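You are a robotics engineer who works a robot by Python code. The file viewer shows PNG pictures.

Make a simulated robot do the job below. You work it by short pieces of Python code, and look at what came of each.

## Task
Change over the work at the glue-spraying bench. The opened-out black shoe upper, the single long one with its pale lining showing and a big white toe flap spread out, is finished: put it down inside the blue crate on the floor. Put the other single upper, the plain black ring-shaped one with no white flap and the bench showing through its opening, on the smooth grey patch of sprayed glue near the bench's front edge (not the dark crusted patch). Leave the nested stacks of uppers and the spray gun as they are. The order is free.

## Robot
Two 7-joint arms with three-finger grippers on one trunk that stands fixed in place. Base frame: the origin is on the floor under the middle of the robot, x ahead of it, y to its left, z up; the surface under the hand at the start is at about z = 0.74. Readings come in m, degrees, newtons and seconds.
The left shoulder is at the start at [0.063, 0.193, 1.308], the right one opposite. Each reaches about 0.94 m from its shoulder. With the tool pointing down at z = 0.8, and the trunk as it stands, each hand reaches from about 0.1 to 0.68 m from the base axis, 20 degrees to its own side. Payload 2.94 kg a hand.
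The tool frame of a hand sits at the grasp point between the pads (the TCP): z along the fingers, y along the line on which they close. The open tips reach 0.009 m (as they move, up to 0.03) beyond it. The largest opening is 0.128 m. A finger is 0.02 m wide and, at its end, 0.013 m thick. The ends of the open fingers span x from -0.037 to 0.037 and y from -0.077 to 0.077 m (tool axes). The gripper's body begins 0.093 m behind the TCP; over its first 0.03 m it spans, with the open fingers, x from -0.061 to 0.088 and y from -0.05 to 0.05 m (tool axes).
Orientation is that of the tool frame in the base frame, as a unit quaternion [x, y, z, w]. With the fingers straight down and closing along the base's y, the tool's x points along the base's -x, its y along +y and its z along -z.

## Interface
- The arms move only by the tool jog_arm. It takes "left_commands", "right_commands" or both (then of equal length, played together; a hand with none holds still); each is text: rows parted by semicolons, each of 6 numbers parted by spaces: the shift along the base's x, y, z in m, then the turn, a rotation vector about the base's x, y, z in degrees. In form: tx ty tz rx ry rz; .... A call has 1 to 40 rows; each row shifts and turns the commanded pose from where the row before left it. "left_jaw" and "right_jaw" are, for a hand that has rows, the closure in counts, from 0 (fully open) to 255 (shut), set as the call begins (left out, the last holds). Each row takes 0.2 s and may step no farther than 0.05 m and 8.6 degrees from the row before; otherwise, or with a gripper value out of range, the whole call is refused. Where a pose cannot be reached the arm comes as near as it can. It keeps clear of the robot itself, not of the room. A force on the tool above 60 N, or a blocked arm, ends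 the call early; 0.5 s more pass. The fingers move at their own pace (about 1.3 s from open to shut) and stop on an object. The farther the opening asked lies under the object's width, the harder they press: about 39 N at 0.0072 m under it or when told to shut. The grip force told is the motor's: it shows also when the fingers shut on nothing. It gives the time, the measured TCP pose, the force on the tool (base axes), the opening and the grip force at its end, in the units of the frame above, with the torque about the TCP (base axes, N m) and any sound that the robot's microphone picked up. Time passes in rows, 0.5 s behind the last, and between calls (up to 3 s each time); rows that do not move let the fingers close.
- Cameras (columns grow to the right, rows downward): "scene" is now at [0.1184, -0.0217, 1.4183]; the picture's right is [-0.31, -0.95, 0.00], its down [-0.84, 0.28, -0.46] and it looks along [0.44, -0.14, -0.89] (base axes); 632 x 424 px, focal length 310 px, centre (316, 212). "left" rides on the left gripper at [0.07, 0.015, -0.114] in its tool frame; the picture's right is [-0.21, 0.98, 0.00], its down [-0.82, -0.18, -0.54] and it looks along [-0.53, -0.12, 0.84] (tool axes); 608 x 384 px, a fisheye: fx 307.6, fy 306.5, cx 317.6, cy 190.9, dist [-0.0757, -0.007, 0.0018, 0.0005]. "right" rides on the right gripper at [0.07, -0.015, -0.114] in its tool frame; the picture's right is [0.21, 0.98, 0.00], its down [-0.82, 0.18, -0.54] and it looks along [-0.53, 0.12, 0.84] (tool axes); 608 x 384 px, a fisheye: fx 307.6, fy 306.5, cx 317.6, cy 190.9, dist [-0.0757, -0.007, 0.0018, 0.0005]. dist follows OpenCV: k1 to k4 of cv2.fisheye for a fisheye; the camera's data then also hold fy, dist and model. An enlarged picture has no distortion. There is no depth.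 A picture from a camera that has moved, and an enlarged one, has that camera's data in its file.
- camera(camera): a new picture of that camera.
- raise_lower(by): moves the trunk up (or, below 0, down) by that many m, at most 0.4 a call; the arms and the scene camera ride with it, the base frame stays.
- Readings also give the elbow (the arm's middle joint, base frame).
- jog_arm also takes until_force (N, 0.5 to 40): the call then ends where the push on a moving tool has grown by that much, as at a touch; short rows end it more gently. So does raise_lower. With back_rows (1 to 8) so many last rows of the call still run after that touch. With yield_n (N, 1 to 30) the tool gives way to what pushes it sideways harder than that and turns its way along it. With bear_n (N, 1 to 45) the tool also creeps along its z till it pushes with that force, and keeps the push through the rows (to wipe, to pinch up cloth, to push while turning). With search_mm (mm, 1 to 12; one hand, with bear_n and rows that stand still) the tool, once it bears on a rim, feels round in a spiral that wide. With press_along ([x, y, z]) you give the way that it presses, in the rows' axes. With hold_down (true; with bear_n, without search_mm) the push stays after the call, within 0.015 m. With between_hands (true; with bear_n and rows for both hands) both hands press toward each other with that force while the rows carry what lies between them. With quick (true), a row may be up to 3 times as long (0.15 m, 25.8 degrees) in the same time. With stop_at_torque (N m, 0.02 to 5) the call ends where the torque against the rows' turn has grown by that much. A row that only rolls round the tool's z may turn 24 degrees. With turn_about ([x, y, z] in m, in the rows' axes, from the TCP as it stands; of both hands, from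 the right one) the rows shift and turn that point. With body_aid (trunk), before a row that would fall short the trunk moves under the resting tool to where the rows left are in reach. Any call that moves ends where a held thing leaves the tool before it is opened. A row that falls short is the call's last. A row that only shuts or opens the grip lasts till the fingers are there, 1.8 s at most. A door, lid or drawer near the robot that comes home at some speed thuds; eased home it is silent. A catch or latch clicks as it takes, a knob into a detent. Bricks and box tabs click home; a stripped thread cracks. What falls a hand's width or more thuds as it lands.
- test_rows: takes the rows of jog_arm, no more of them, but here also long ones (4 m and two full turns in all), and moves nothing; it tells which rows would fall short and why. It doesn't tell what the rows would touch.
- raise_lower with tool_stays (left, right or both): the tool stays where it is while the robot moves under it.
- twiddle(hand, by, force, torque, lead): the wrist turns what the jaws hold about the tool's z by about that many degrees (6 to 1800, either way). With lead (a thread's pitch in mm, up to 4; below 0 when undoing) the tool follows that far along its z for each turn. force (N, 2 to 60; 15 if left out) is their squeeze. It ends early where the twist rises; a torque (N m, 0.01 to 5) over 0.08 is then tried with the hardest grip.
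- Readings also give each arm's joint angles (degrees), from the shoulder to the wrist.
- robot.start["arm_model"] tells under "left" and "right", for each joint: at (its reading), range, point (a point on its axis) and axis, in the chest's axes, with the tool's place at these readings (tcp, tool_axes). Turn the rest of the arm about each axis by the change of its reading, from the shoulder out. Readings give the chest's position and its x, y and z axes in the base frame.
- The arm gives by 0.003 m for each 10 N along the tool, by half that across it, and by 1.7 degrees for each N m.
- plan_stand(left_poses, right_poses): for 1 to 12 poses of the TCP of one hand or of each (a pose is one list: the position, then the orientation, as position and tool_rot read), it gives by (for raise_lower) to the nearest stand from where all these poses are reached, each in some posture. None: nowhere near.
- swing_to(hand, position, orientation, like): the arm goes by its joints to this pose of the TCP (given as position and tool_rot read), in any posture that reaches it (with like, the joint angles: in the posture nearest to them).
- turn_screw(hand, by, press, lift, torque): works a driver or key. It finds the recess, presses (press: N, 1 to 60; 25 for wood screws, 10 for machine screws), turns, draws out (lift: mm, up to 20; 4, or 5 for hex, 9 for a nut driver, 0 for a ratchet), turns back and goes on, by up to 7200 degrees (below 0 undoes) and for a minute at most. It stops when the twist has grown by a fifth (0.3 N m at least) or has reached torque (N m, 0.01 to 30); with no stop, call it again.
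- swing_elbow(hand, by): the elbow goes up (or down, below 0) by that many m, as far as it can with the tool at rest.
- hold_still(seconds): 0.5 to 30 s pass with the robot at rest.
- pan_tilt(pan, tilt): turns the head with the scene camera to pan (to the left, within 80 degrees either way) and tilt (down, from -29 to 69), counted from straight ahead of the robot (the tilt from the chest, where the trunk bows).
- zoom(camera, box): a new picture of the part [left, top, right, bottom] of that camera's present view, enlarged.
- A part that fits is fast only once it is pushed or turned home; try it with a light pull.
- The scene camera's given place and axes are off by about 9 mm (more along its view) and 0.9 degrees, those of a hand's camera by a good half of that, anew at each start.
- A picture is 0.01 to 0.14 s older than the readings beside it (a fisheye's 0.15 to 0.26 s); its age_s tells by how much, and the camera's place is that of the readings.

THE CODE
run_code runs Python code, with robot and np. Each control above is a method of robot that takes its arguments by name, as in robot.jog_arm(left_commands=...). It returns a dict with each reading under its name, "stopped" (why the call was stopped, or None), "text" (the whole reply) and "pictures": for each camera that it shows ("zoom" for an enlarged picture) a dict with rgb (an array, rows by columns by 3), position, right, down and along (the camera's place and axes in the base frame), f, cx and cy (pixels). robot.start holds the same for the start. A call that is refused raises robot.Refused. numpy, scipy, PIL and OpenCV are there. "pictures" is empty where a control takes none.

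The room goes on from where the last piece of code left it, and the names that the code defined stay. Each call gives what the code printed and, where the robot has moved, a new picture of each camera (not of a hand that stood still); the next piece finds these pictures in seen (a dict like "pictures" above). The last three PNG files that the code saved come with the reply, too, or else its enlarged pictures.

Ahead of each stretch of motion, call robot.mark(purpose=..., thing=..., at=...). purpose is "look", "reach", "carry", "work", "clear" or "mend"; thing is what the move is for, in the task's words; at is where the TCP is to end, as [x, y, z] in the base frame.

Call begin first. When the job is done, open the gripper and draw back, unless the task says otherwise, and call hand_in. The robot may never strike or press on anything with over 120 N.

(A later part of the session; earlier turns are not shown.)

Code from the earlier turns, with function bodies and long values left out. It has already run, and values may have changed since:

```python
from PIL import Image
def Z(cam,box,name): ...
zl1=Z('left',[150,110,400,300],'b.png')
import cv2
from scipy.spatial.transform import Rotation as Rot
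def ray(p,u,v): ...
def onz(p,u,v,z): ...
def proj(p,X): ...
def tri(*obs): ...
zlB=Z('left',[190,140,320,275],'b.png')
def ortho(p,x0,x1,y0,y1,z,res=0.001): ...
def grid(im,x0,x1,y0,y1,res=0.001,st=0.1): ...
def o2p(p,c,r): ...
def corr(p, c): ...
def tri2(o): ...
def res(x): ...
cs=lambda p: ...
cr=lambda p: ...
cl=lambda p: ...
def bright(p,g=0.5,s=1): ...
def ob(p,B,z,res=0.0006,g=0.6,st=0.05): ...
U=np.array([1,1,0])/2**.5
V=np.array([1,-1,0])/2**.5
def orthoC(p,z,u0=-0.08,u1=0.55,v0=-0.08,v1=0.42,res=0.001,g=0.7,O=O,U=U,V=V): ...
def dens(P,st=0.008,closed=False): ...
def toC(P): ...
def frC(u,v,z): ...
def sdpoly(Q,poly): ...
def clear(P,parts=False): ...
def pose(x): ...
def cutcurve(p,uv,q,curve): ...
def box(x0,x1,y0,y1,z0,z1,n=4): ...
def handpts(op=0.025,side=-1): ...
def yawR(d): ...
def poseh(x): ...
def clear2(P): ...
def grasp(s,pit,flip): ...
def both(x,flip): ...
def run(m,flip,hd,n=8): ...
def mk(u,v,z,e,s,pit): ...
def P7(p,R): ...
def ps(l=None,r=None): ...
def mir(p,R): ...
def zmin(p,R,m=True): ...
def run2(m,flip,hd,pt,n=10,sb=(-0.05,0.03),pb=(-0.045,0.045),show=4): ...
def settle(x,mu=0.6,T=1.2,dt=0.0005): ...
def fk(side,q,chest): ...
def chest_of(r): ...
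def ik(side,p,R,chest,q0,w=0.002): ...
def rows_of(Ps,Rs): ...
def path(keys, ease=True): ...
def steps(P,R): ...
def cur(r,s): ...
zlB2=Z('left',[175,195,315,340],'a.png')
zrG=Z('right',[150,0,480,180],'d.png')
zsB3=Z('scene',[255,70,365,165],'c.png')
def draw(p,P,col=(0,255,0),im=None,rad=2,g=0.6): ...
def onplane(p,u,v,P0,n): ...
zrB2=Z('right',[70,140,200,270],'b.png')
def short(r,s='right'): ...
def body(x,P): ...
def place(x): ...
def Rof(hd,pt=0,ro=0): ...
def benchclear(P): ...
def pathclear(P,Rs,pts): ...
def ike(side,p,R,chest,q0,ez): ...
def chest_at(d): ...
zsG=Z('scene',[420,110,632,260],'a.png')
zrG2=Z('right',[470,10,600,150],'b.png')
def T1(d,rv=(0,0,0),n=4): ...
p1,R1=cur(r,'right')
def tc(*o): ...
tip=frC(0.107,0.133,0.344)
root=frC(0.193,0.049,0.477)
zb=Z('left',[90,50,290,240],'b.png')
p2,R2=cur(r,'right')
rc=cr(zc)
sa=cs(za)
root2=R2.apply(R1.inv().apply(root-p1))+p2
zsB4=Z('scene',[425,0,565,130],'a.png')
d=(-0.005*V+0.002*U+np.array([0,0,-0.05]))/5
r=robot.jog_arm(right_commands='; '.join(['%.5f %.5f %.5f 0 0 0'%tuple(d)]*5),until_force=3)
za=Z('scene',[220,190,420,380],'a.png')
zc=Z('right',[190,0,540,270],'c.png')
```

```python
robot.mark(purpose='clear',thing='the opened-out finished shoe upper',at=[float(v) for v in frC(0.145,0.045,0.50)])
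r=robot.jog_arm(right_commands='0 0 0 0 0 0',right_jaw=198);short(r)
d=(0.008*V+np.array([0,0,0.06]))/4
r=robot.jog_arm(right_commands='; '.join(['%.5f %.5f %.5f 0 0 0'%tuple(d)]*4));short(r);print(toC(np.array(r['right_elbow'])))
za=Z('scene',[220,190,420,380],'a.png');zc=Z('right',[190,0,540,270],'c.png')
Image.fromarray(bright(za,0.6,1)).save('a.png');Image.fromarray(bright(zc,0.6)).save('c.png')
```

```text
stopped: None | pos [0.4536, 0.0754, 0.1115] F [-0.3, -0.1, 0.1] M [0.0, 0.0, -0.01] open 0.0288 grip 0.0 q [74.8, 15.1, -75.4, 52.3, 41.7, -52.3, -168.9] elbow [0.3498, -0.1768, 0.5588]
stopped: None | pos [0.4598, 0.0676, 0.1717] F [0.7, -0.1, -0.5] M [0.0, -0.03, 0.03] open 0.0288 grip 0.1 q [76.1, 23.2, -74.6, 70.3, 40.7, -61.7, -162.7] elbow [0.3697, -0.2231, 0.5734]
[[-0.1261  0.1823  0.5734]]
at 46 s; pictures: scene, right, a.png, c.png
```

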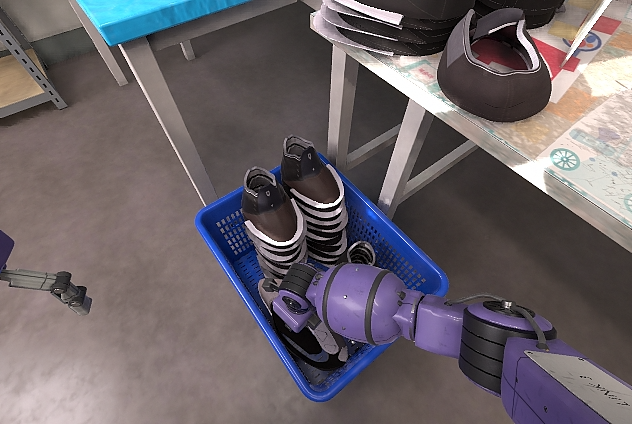

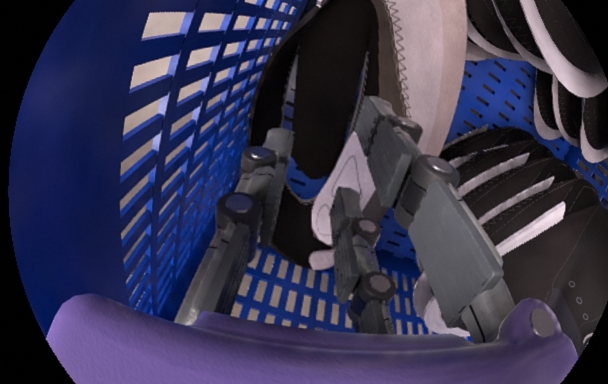

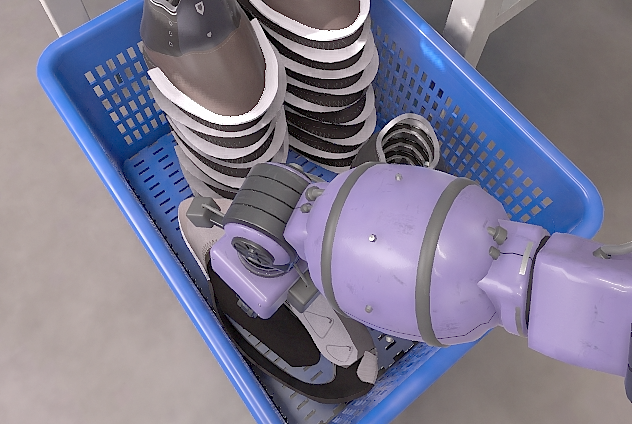

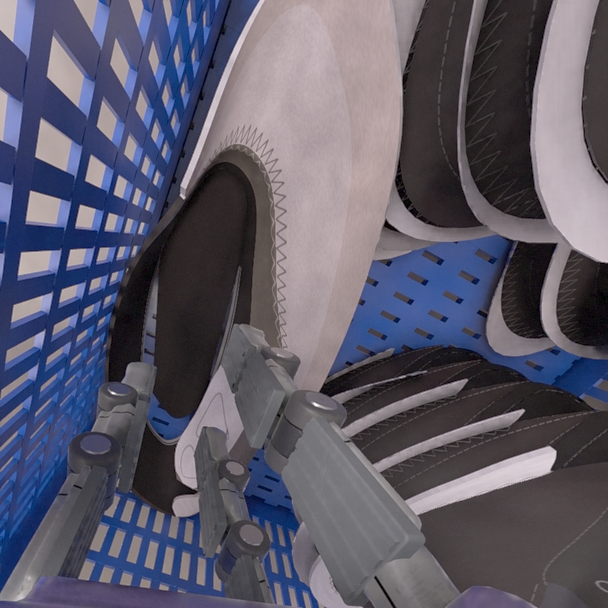

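```python
v3,vl,v4,vr=cs(zsB3),cl(zlB),cs(zsB4),cr(zrB2)
K={'heel':((315,290),(295,152),(372,238),(503,412)),'Lfront':((190,127),(462,463),(243,35),(255,400)),'Lrear':((222,275),(420,200),(228,200),(490,432)),'Rrear':((370,248),(162,225),(455,228),(490,385)),'Rfront':((314,103),(267,490),(405,68),(248,315))}
KP={}
for k,uv in K.items():
    X,e=tri(*[(p,*w) for p,w in zip((v3,vl,v4,vr),uv)]);KP[k]=X;print(k,X,e)
print('heel base',onz(v4,345,398,0.739),onz(v3,358,363,0.739),onz(vl,226,55,0.739))
print('grey corner',tri((v3,187,283),(vl,494,211),(v4,160,221)))
print('tongue tip',tri((v3,220,193),(vl,429,350),(v4,240,140),(vr,346,380)))
print('R seam top',tri((v3,345,160),(vl,205,390),(vr,356,318)),'R seam base',onz(vr,329,148,0.739))
B4=(0.54,0.82,-0.32,-0.04)
im=np.vstack([np.hstack([ob(p,B4,z) for p in (v3,cl(zlB2),v4,vr)]) for z in (0.74,0.80)])
Image.fromarray(im).save('a.png')
B5=(0.2,0.55,-0.72,-0.3)
Image.fromarray(np.hstack([ob(p,B5,0.7383,g=1) for p in (cs(zsG),cr(zrG2),cr(zrG))])).save('b.png')
zz=Z('scene',[290,0,500,100],'c.png')
```

```text
heel [ 0.5901 -0.1572  0.7891] [0.0017, 0.0066, 0.0069, 0.0045]
Lfront [ 0.6878 -0.13    0.8056] [0.0015, 0.0012, 0.0027, 0.004]
Lrear [ 0.6007 -0.1203  0.7936] [0.0054, 0.0062, 0.0058, 0.0164]
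Rrear [ 0.6023 -0.1907  0.7911] [0.001, 0.0004, 0.0029, 0.0038]
Rfront [ 0.6958 -0.1942  0.7951] [0.0012, 0.001, 0.0027, 0.0036]
heel base [ 0.5842 -0.1787  0.739 ] [ 0.5807 -0.1775  0.739 ] [ 0.5797 -0.1782  0.739 ]
grey corner (array([ 0.627 , -0.1069,  0.7732]), [0.0005, 0.0013, 0.0013])
tongue tip (array([ 0.6606, -0.1347,  0.7857]), [0.0027, 0.0011, 0.0018, 0.0038])
R seam top (array([ 0.6618, -0.2021,  0.7853]), [0.0042, 0.0022, 0.0036]) R seam base [ 0.6938 -0.2502  0.739 ]
at 46 s; pictures: a.png, c.png
```

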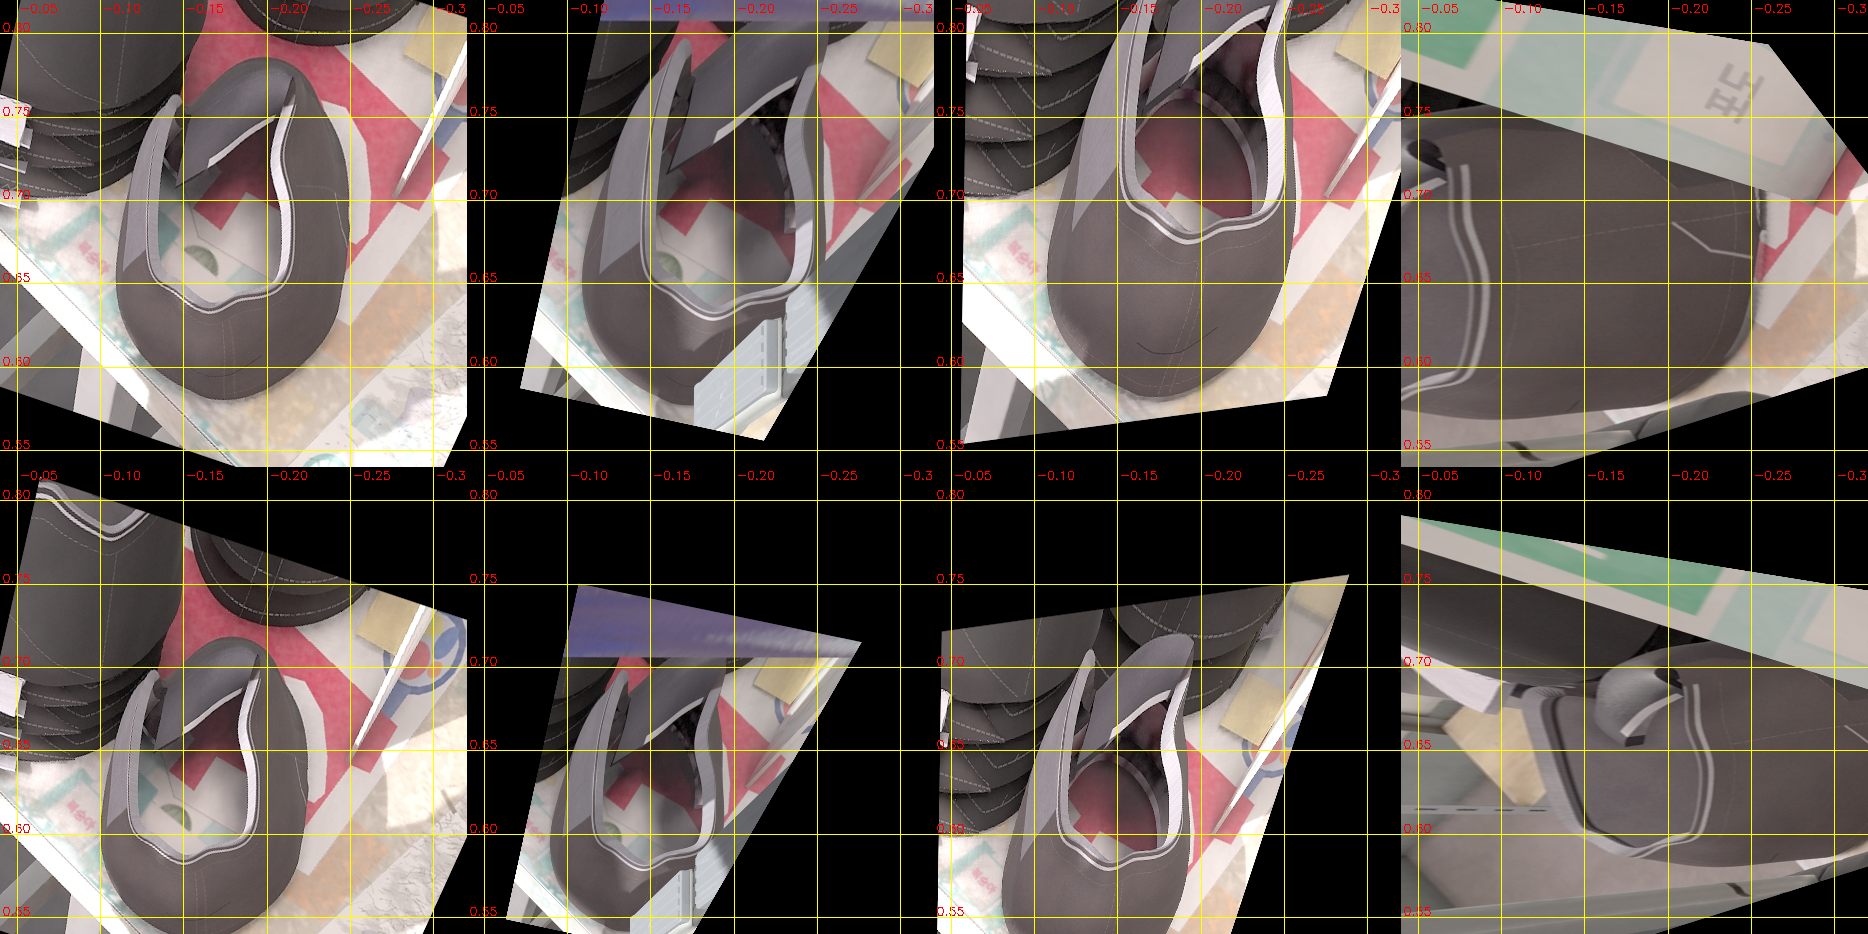

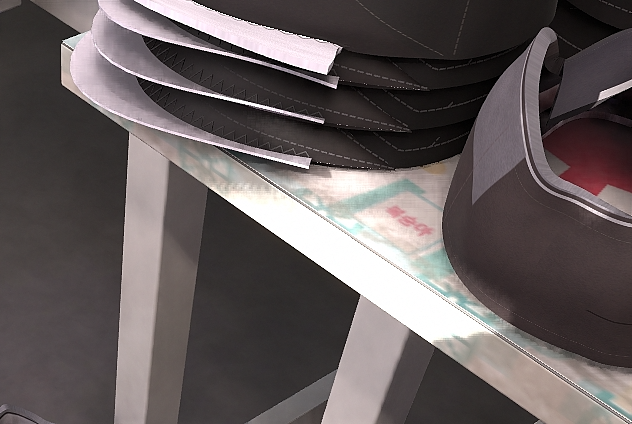

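View /workdir/runs/start0/b.png

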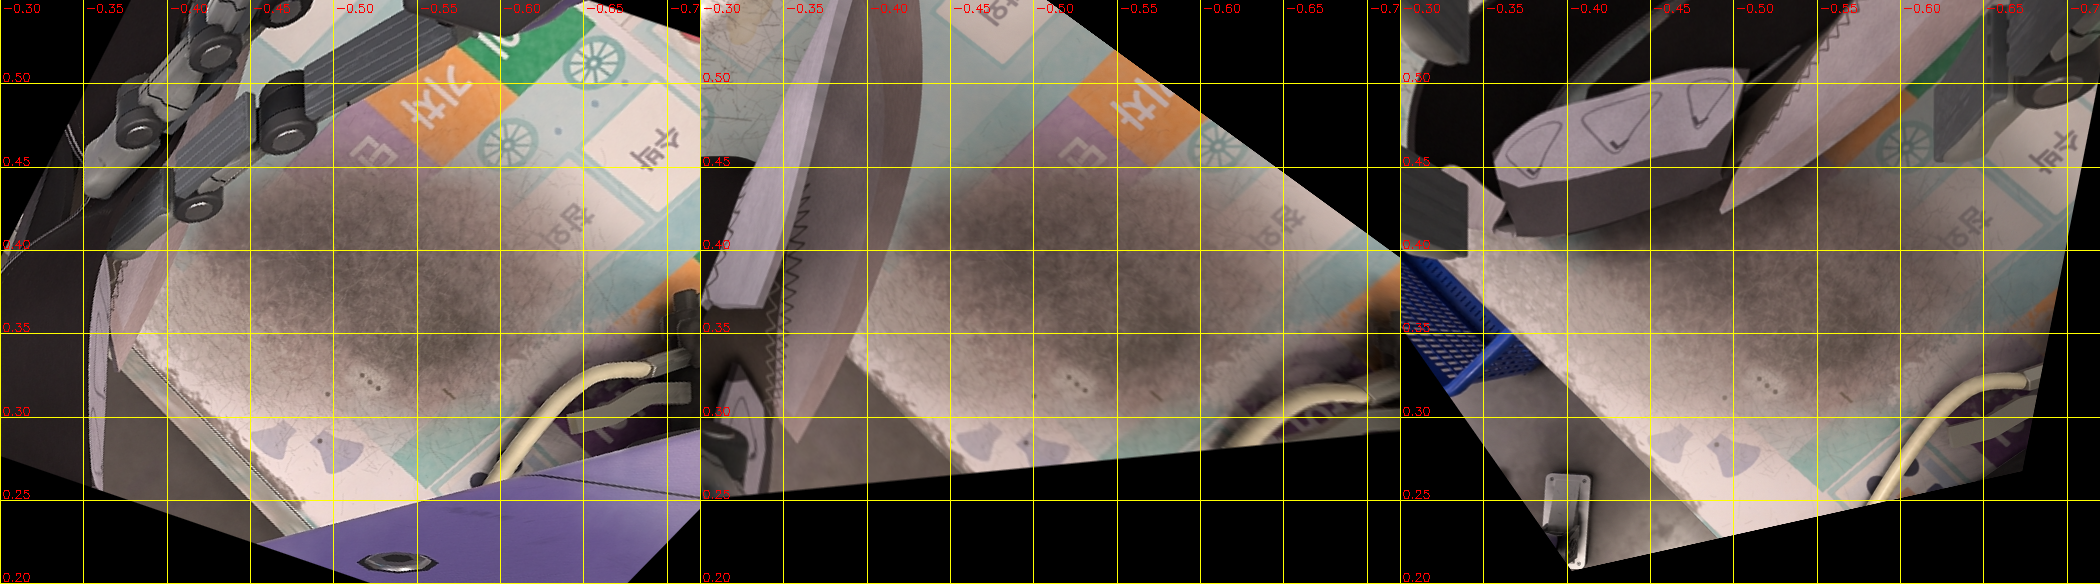

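```python
robot.mark(purpose='clear',thing='the opened-out finished shoe upper in the blue crate',at=[0.46,0.068,0.57])
r=robot.raise_lower(by=0.4);print(r['text'])
p3,R3=cur(r,'right')
zsK=Z('scene',[305,55,505,215],'a.png');Image.fromarray(bright(zsK,0.6,2)).save('a.png')
```

```text
clock: 51.5
left_position: [0.3233, 0.3799, 0.9771]
left_tool_rot: [-0.176, 0.982, 0.014, -0.067]
left_contact_force: [-0.7, -0.7, 0.6]
left_moment: [0.0, -0.02, 0.01]
left_opening: 0.1281
left_gripper_force: 0.2
left_joint angles: [21.4, 103.6, -27.7, 127.2, -88.4, 69.7, -121.3]
left_elbow: [0.1063, 0.5524, 1.3626]
right_position: [0.5111, 0.068, 0.6183]
right_tool_rot: [0.886, 0.462, 0.044, -0.016]
right_contact_force: [0.7, -0.5, -0.9]
right_moment: [0.01, -0.05, -0.01]
right_opening: 0.0288
right_gripper_force: 0.0
right_joint angles: [73.4, 8.9, -103.3, 44.7, 78.2, -42.6, -172.7]
right_elbow: [0.3495, -0.1476, 1.0853]
trunk travel left (down, up): [-0.504, 0.043]
chest position: [0.0182, -0.0003, 1.3023]
chest axes: [[0.9592, 0.0, -0.2829], [0.0, 1.0, 0.0001], [0.2829, -0.0001, 0.9592]]
head pan, tilt: [8.0, 57.9]
the right hand was carried 0.051 m aside
at 51 s; pictures: scene, right, left, a.png
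```

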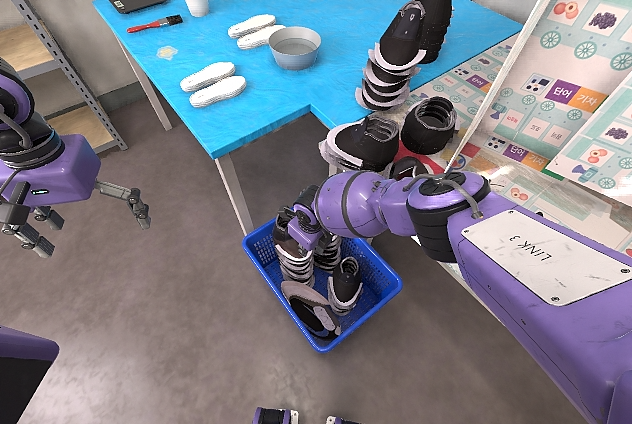

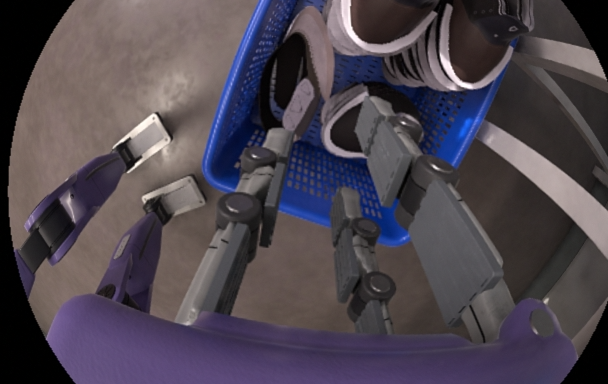

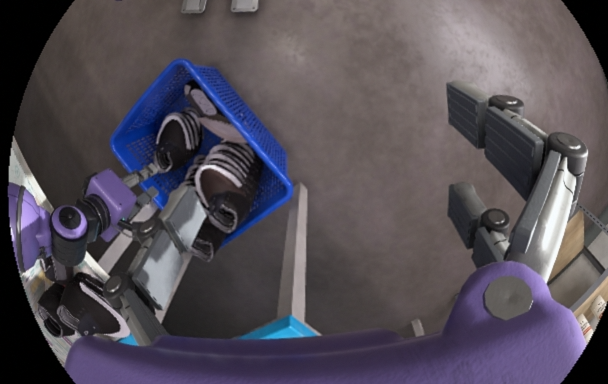

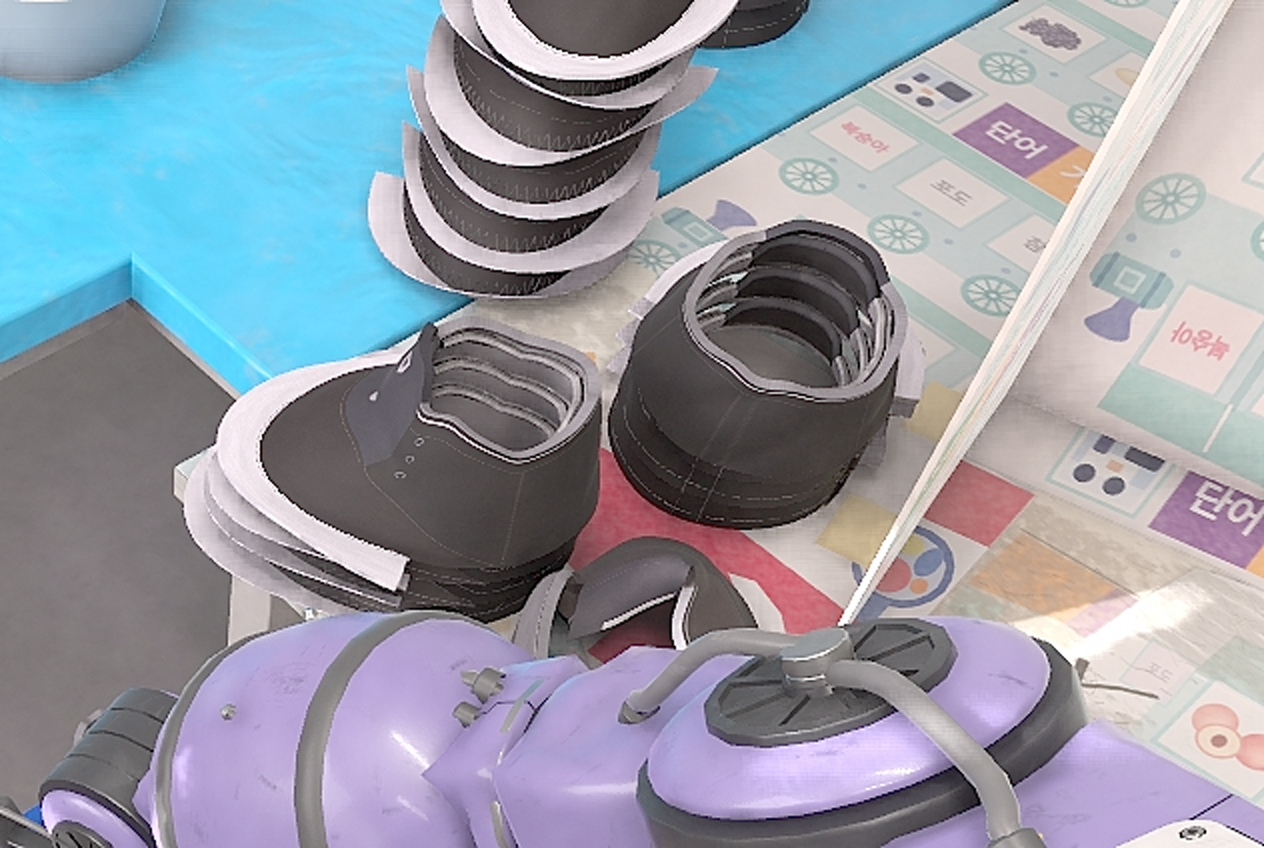

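```python
zk=Z('scene',[235,200,410,360],'a.png');k=cs(zk)
chk=np.array([[0.5828,-0.0752,0.2386],[0.6827,0.1633,0.3941],frC(0.379,0.058,0.329),[0.2887,-0.0003,0.2675],[0.5668,-0.2817,0.2677],[0.6618,0.3711,0.2676]])
Image.fromarray(cv2.resize(draw(k,chk,rad=2,g=0.8),None,fx=2,fy=2)).save('a.png')
sK=cs(zsK)
print('eyelets',tri((sK,419/2,441/2),(cl(zl1),519,467)),tri((sK,400/2,475/2),(cl(zl1),524,432)))
print('collar near',tri((sK,520/2,460/2),(cl(zl1),420,472),(cs(zsB3),110,28)))
print('rim end',tri((sK,404/2,588/2),(cl(zl1),497,335)))
g2=np.array([0.629,-0.114,0.789]);Rg2=Rot.from_euler('y',-8,degrees=True)*yawR(-2)
print(Rg2.apply([0,0,1]))
psi3=np.degrees(np.arctan2(*R3.apply([-1,0,0])[[1,0]]))%360;print(psi3)
keys=[(0,p3,R3),(10,np.array([0.50,0.045,0.75]),yawR(psi3-79)),(20,np.array([0.53,-0.03,0.865]),yawR(psi3-158)),(31,g2+[-0.008,0,0.08],Rg2)]
P,Rs=path(keys);HT=handpts(0.045)
print(steps(P,Rs),pathclear(P,Rs,HT),robot.test_rows(right_commands=rows_of(P,Rs)+'; 0.002 0 -0.02 0 0 0'*4)['text'])
print([benchclear(R.apply(HT)+p)[2].round(3) for p,R in zip(P,Rs)][::3])
```

```text
eyelets (array([ 0.7285, -0.051 ,  0.8433]), [0.0003, 0.0003]) (array([ 0.7284, -0.0451,  0.8196]), [0.0006, 0.0006])
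collar near (array([ 0.72  , -0.1023,  0.8449]), [0.0025, 0.0008, 0.0018])
rim end (array([ 0.6678, -0.0508,  0.8051]), [0.001, 0.001])
[ 0.1392 -0.     -0.9903]
235.11196483646063
(np.float64(0.0178), np.float64(8.29)) [0.098 0.033 0.003 0.116] every row is in reach
[np.float64(0.08), np.float64(0.077), np.float64(0.06), np.float64(0.047), np.float64(0.04), np.float64(0.064), np.float64(0.07), np.float64(0.041), np.float64(0.032), np.float64(0.035), np.float64(0.006)]
at 51 s; pictures: scene, a.png
```

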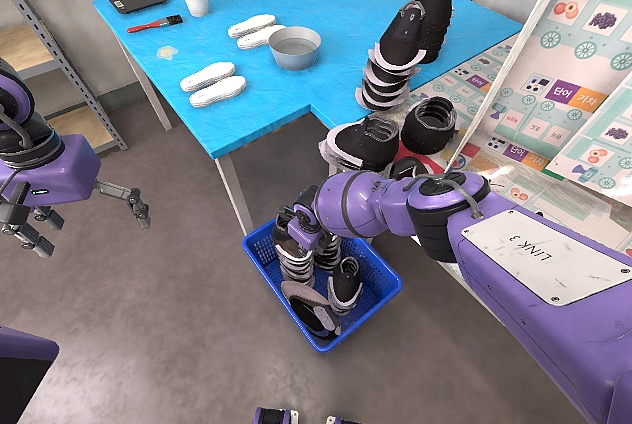

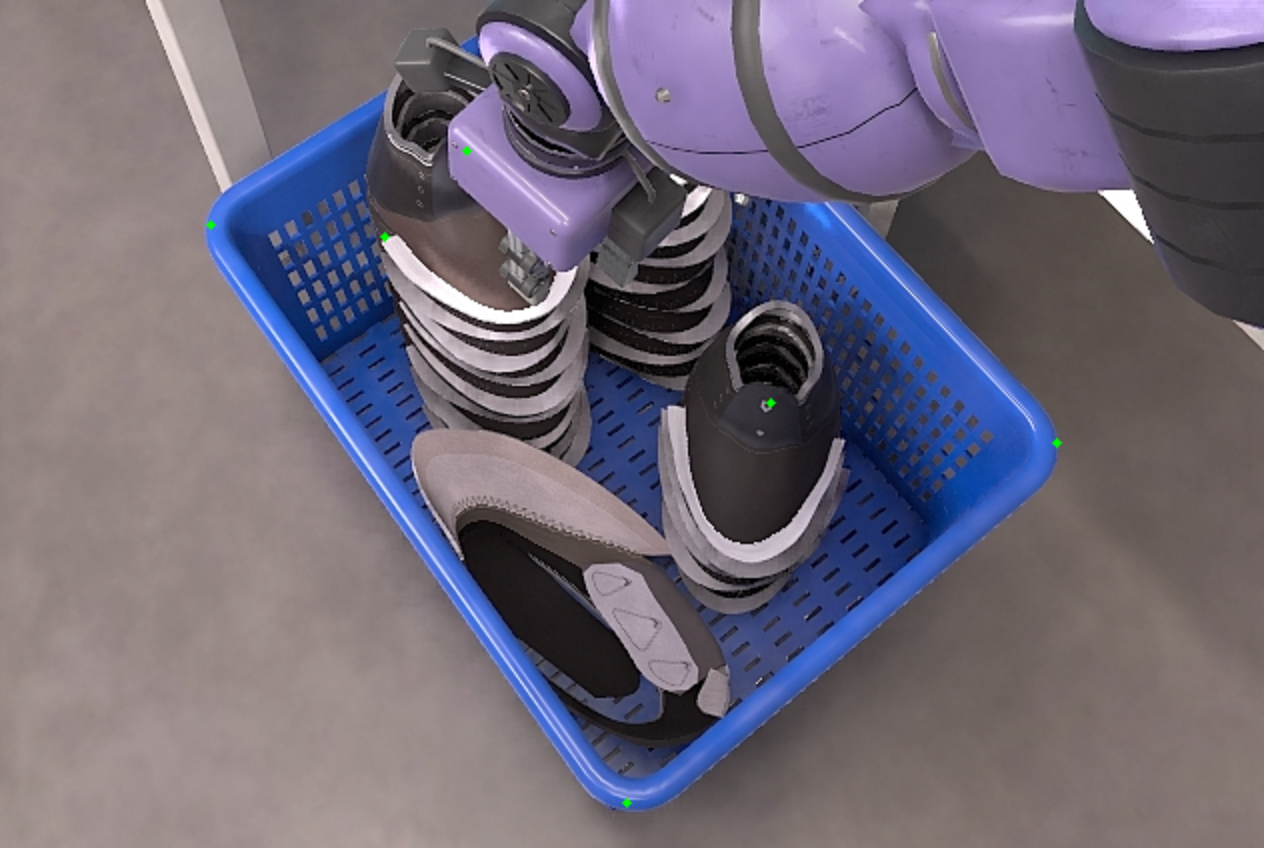

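```python
robot.mark(purpose='reach',thing='the plain black ring-shaped upper',at=[float(v) for v in g2])
r=robot.jog_arm(right_commands=rows_of(P,Rs),right_jaw=175);short(r)
p4,R4=cur(r,'right')
zc=Z('right',[150,30,480,330],'c.png');rc=cr(zc)
lw=dens([(0.60,-0.122,0.794),(0.63,-0.118,0.795),(0.66,-0.121,0.80),(0.688,-0.13,0.806)])
im=draw(rc,lw,rad=1)
tips=Rg2.apply(np.array([(x,y,0.0) for x,y in [(-.01,-.02),(.01,-.02),(-.01,-.033),(.01,-.033),(-.037,.02),(-.017,.02),(.017,.02),(.037,.02),(-.037,.04),(.037,.04)]]))+g2
im=draw(rc,tips,(255,0,0),im)
Image.fromarray(cv2.resize(im,None,fx=2,fy=2)).save('c.png')
```

```text
stopped: None | pos [0.6233, -0.1141, 0.8714] F [0.0, 0.0, 0.3] M [0.03, -0.02, -0.02] open 0.0399 grip 0.1 q [79.0, 46.6, -75.3, 81.8, 70.6, -69.1, 57.0] elbow [0.3725, -0.3541, 1.2052]
at 58 s; pictures: scene, right, c.png
```

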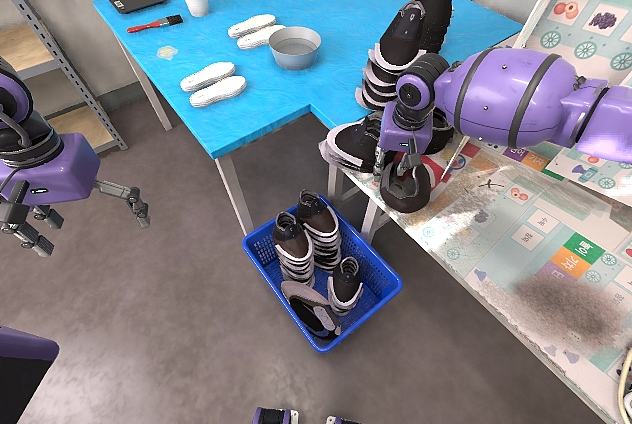

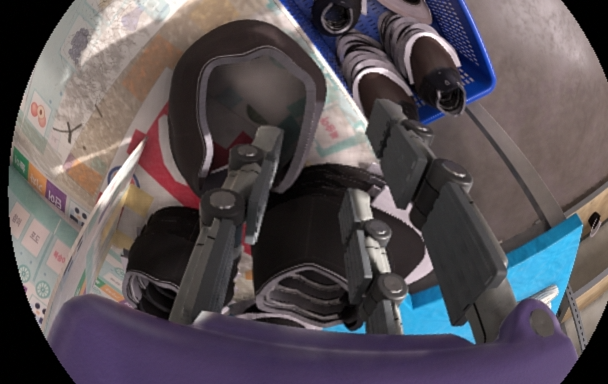

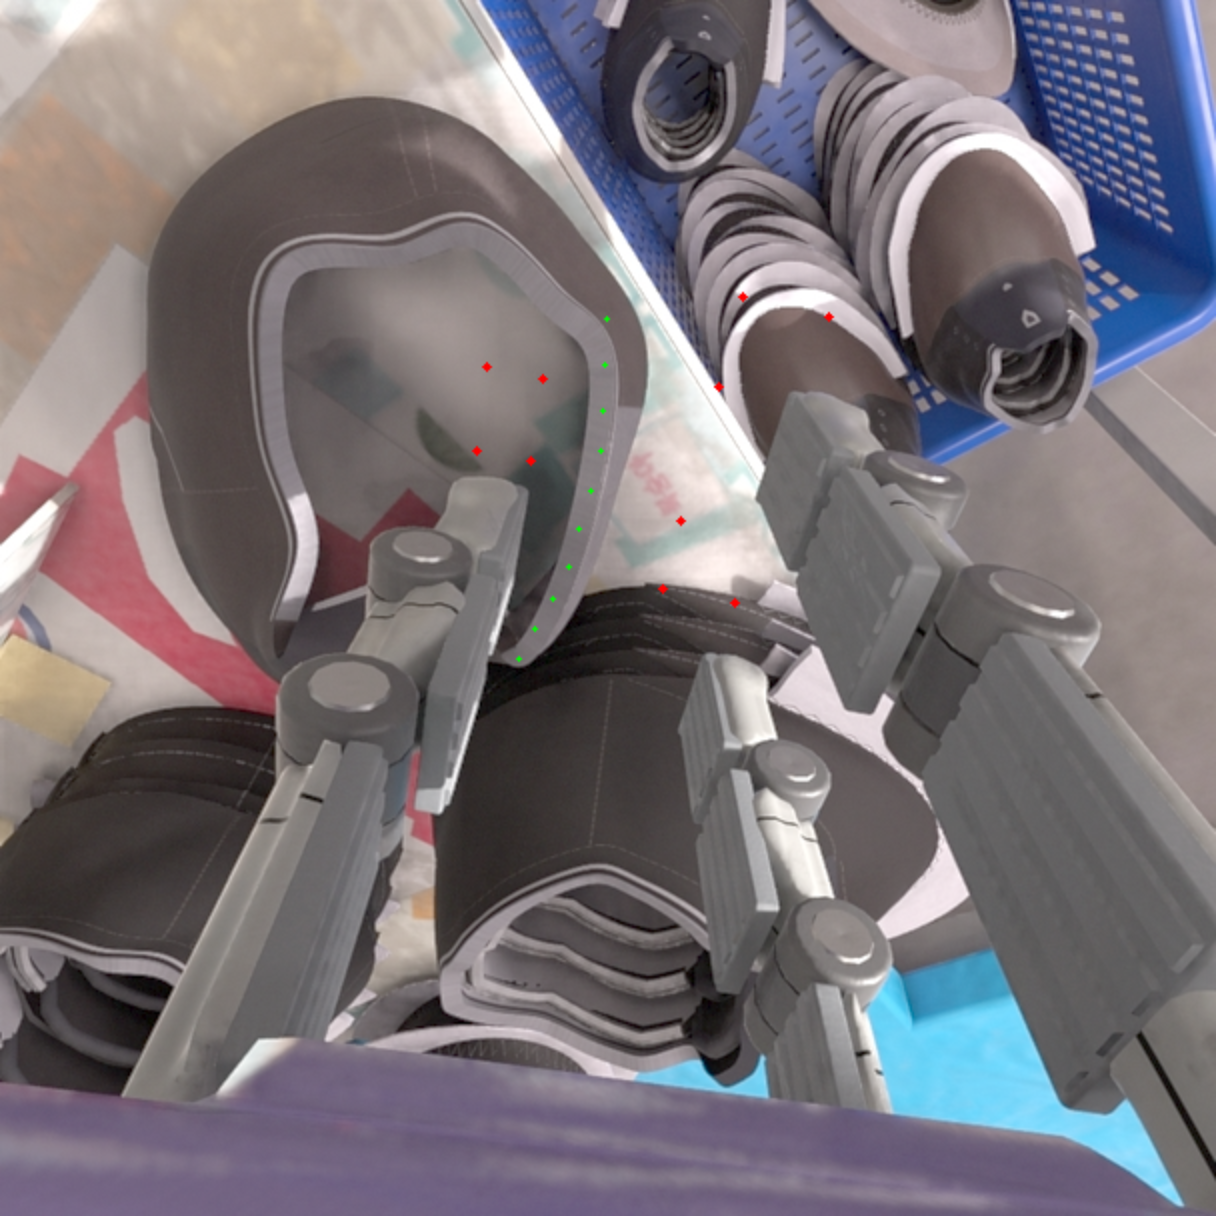

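```python
g2=np.array([0.632,-0.116,0.788])
P,Rs=path([(0,p4,R4),(6,g2,R4)])
r=robot.jog_arm(right_commands=rows_of(P,Rs));short(r)
if r['stopped'] is None and np.linalg.norm(r['right_contact_force'])<4:
    r=robot.jog_arm(right_commands='0 0 0 0 0 0',right_jaw=255);short(r)
za=Z('scene',[350,130,470,230],'a.png');Image.fromarray(bright(za,0.6)).save('a.png')
zc=Z('right',[100,0,480,300],'c.png');Image.fromarray(bright(zc,0.6)).save('c.png')
```

```text
stopped: None | pos [0.6298, -0.1152, 0.7877] F [-1.3, 0.0, -0.6] M [0.02, 0.01, 0.01] open 0.0399 grip 0.1 q [74.3, 39.5, -77.5, 69.4, 68.0, -61.7, 52.2] elbow [0.3724, -0.3249, 1.1624]
stopped: None | pos [0.63, -0.1153, 0.7872] F [-0.8, -0.2, 0.5] M [0.07, 0.0, -0.02] open 0.0001 grip 17.3 q [74.3, 39.5, -77.5, 69.3, 67.9, -61.7, 52.7] elbow [0.3723, -0.3257, 1.1616]
at 65 s; pictures: scene, right, a.png, c.png
```

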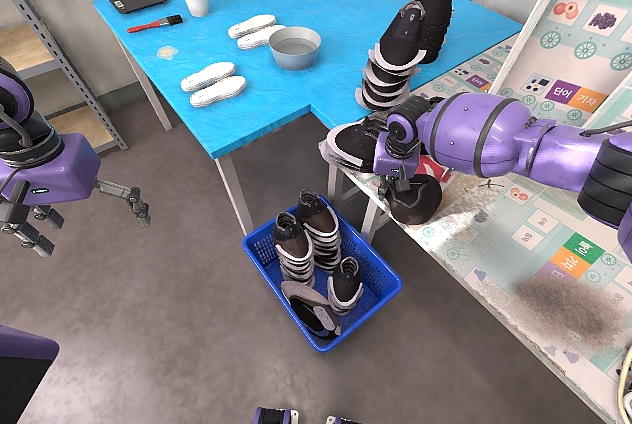

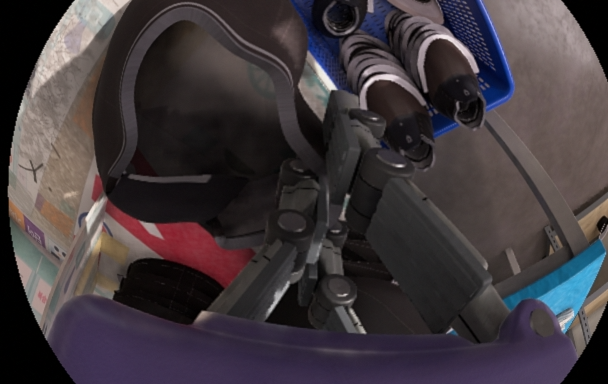

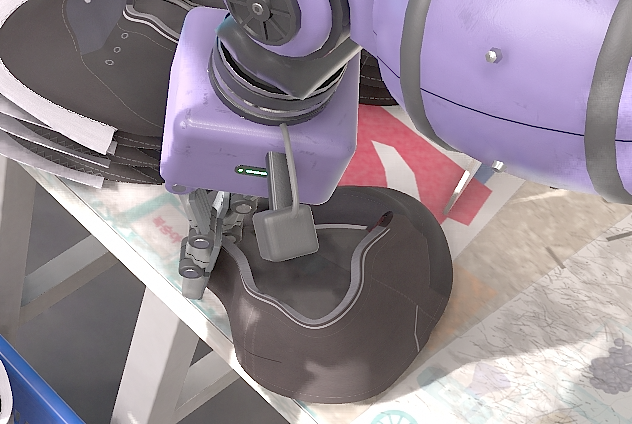

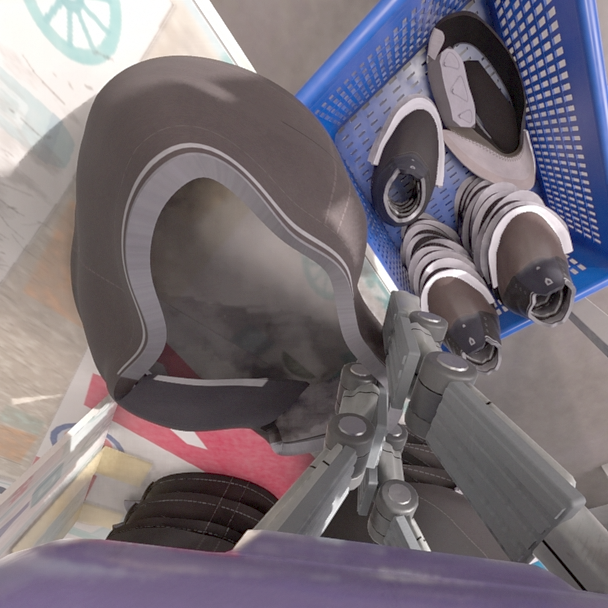

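```python
p5,R5=cur(r,'right')
robot.mark(purpose='carry',thing='the plain black ring-shaped upper',at=[0.43,-0.46,0.79])
P,Rs=path([(0,p5,R5),(3,p5+[-0.012,-0.004,0.045],R5),(7,p5+[-0.055,-0.025,0.125],R5)])
r=robot.jog_arm(right_commands=rows_of(P,Rs));short(r)
za=Z('scene',[360,120,520,250],'a.png');Image.fromarray(bright(za,0.6)).save('a.png')
zc=Z('right',[100,0,480,300],'c.png');Image.fromarray(bright(zc,0.6)).save('c.png')
```

```text
stopped: None | pos [0.5764, -0.1399, 0.9144] F [-0.6, 0.3, -1.5] M [0.04, -0.01, 0.03] open 0.0001 grip 17.3 q [78.6, 56.3, -74.2, 97.4, 70.8, -72.1, 63.2] elbow [0.3511, -0.4061, 1.2339]
at 67 s; pictures: scene, right, a.png, c.png
```

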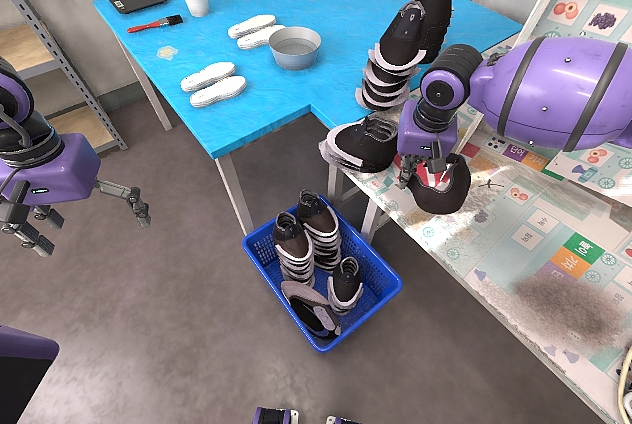

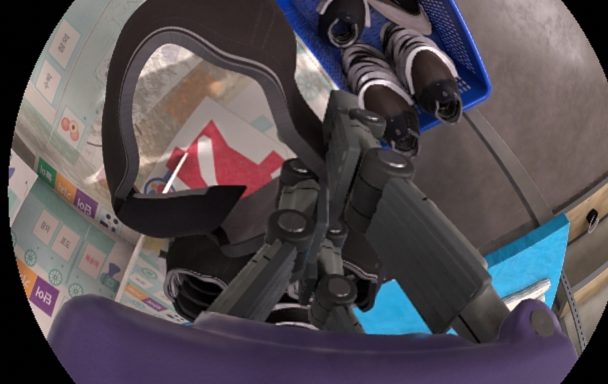

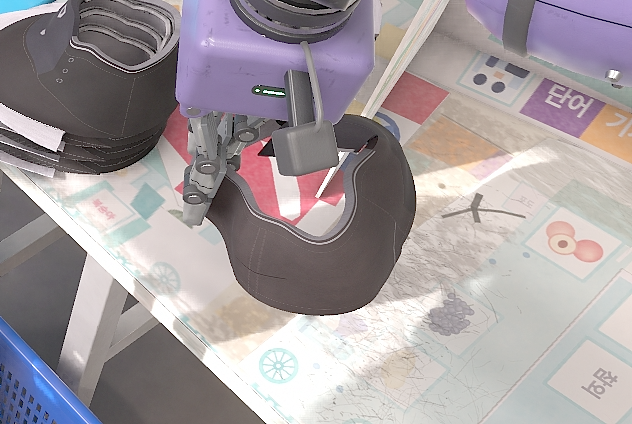

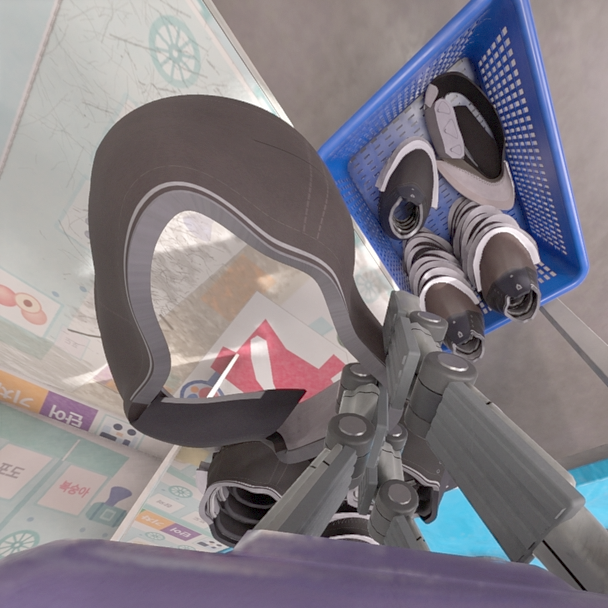

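```python
p6,R6=cur(r,'right');sa,rc=cs(za),cr(zc)
now={'heel':tri((sa,268,222),(rc,300,250)),'Rrear':tri((sa,318,240),(rc,170,187)),'Rfront':tri((sa,368,150),(rc,137,403)),'tongue':tri((sa,258,155),(rc,305,389))}
KP['tongue']=np.array([0.6606,-0.1347,0.7857])
for k in now: print(k,now[k],now[k][0]-p6,KP[k]-p5)
A=np.array([KP[k] for k in now]);Bn=np.array([now[k][0] for k in now])
Rr,rs=Rot.align_vectors(Bn-Bn.mean(0),A-A.mean(0));print(Rr.as_euler('ZYX',degrees=True),rs)
base=dens([(0.58,-0.175,.74),(0.595,-0.135,.74),(0.63,-0.113,.74),(0.69,-0.118,.74),(0.745,-0.15,.74),(0.765,-0.19,.74),(0.745,-0.228,.74),(0.69,-0.251,.74),(0.63,-0.242,.74),(0.593,-0.213,.74)],closed=True)
bn=Rr.apply(base-A.mean(0))+Bn.mean(0);print(base.mean(0)-p5,bn.mean(0)-p6,bn[:,2].min()-p6[2],bn[:,2].max()-p6[2])
Image.fromarray(draw(sa,bn,rad=1)).save('a.png');Image.fromarray(draw(rc,bn,rad=1)).save('c.png')
zg=Z('scene',[470,240,632,380],'b.png');Image.fromarray(ob(cs(zg),B5,0.7383,g=1)).save('b.png')
```

```text
heel (array([ 0.5229, -0.1707,  0.9221]), [0.0012, 0.0012]) [-0.0535 -0.0308  0.0077] [-0.0399 -0.0419  0.0019]
Rrear (array([ 0.5108, -0.1998,  0.9277]), [0.0029, 0.0029]) [-0.0656 -0.0599  0.0133] [-0.0277 -0.0754  0.0039]
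Rfront (array([ 0.5863, -0.2336,  0.93  ]), [0.0026, 0.0026]) [ 0.0099 -0.0937  0.0156] [ 0.0658 -0.0789  0.0079]
tongue (array([ 0.5916, -0.1721,  0.9055]), [0.0001, 0.0001]) [ 0.0152 -0.0322 -0.0089] [ 0.0306 -0.0194 -0.0015]
[-25.7876   2.0874 -13.2499] 0.017308494057742003
[ 0.0379 -0.0664 -0.0472] [-0.0077 -0.0881 -0.0402] -0.05560528985776714 -0.025017972331273564
at 68 s; pictures: a.png, c.png, b.png
```

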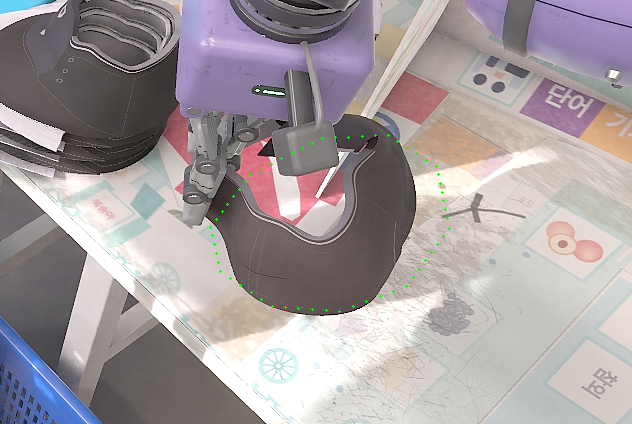

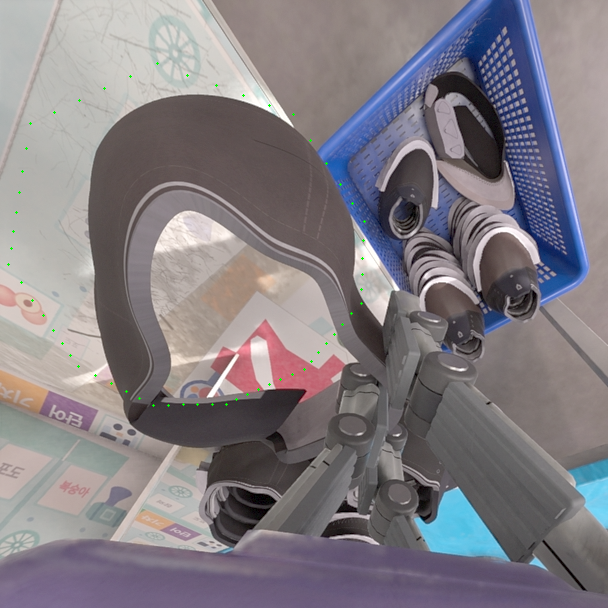

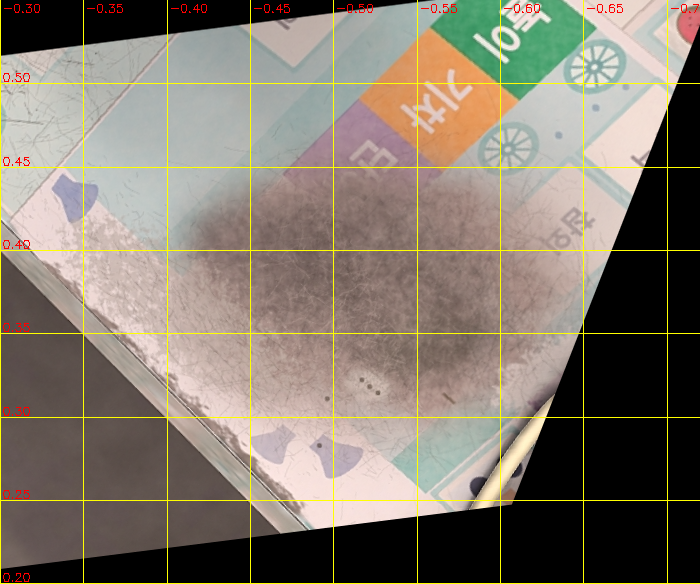

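```python
R7=Rot.from_euler('z',-48,degrees=True)*R6;p7=np.array([0.428,-0.470,0.83])
P,Rs=path([(0,p6,R6),(7,np.array([0.487,-0.32,0.905]),Rot.from_euler('z',-27,degrees=True)*R6),(14,p7,R7)])
t=robot.test_rows(right_commands=rows_of(P,Rs)+'; 0 0 -0.02 0 0 0'*2)['text'];print(steps(P,Rs),t,pathclear(P,Rs,R6.inv().apply(bn-p6)))
if t.startswith('every'):
    r=robot.jog_arm(right_commands=rows_of(P,Rs));short(r)
    za=Z('scene',[470,220,632,380],'a.png');Image.fromarray(bright(za,0.6)).save('a.png')
    zc=Z('right',[60,0,480,300],'c.png');Image.fromarray(bright(zc,0.6)).save('c.png')
```

```text
(np.float64(0.0334), np.float64(4.29)) every row is in reach [0.034 0.053 0.109 0.047]
stopped: None | pos [0.4279, -0.4712, 0.8301] F [0.2, -0.1, -0.7] M [0.05, -0.02, 0.01] open 0.0001 grip 8.9 q [53.6, 89.8, -77.2, 101.9, 71.8, -46.5, 86.3] elbow [0.1743, -0.5408, 1.293]
at 72 s; pictures: scene, right, a.png, c.png
```

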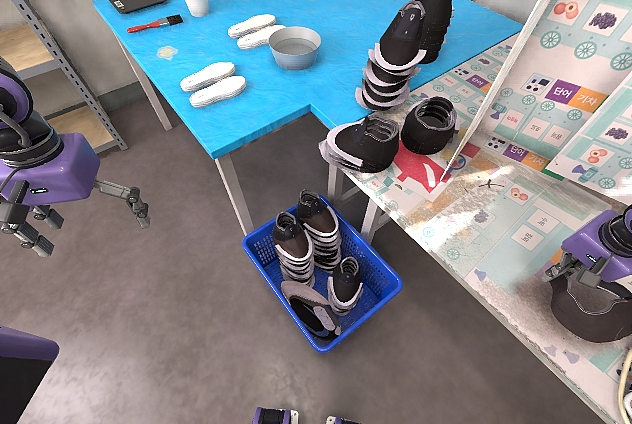

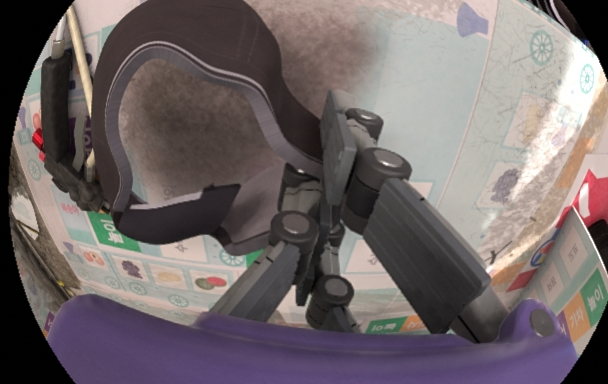

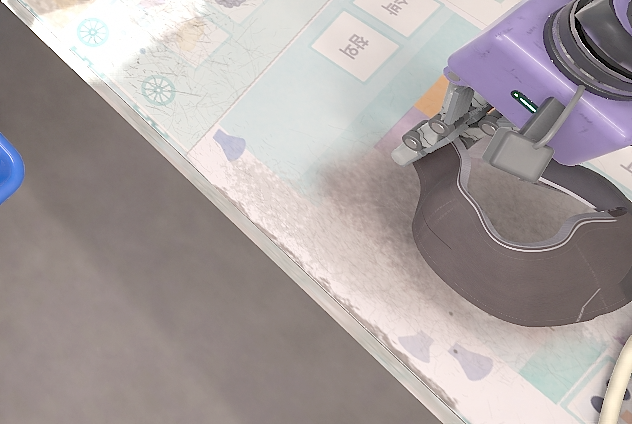

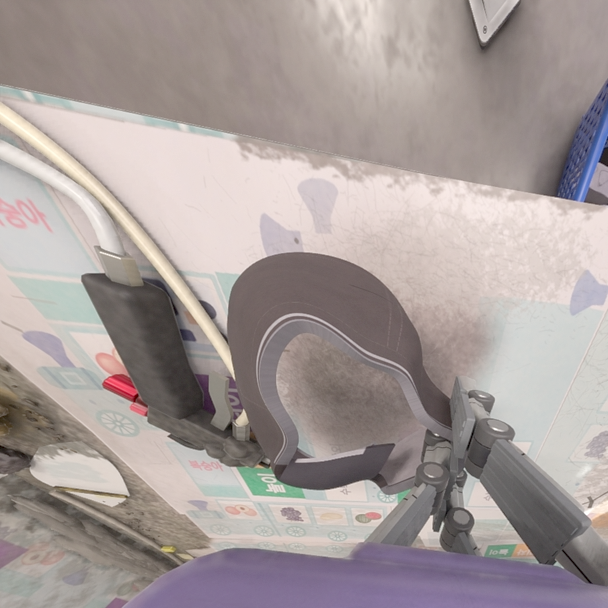

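```python
p8,R8=cur(r,'right');sa,rc=cs(za),cr(zc)
for nm,a,b in (('heel',(477,218),(385,337)),('Rrear',(505,248),(290,318)),('Rfront',(610,212),(277,460))): print(nm,tri((sa,*a),(rc,*b)))
Image.fromarray(np.hstack([ob(sa,B5,0.775),ob(rc,B5,0.775)])).save('a.png')
```

```text
heel (array([ 0.3569, -0.4543,  0.8396]), [0.0065, 0.0065])
Rrear (array([ 0.3339, -0.4746,  0.838 ]), [0.0006, 0.0006])
Rfront (array([ 0.3669, -0.5503,  0.8455]), [0.0001, 0.0001])
at 72 s; pictures: a.png
```

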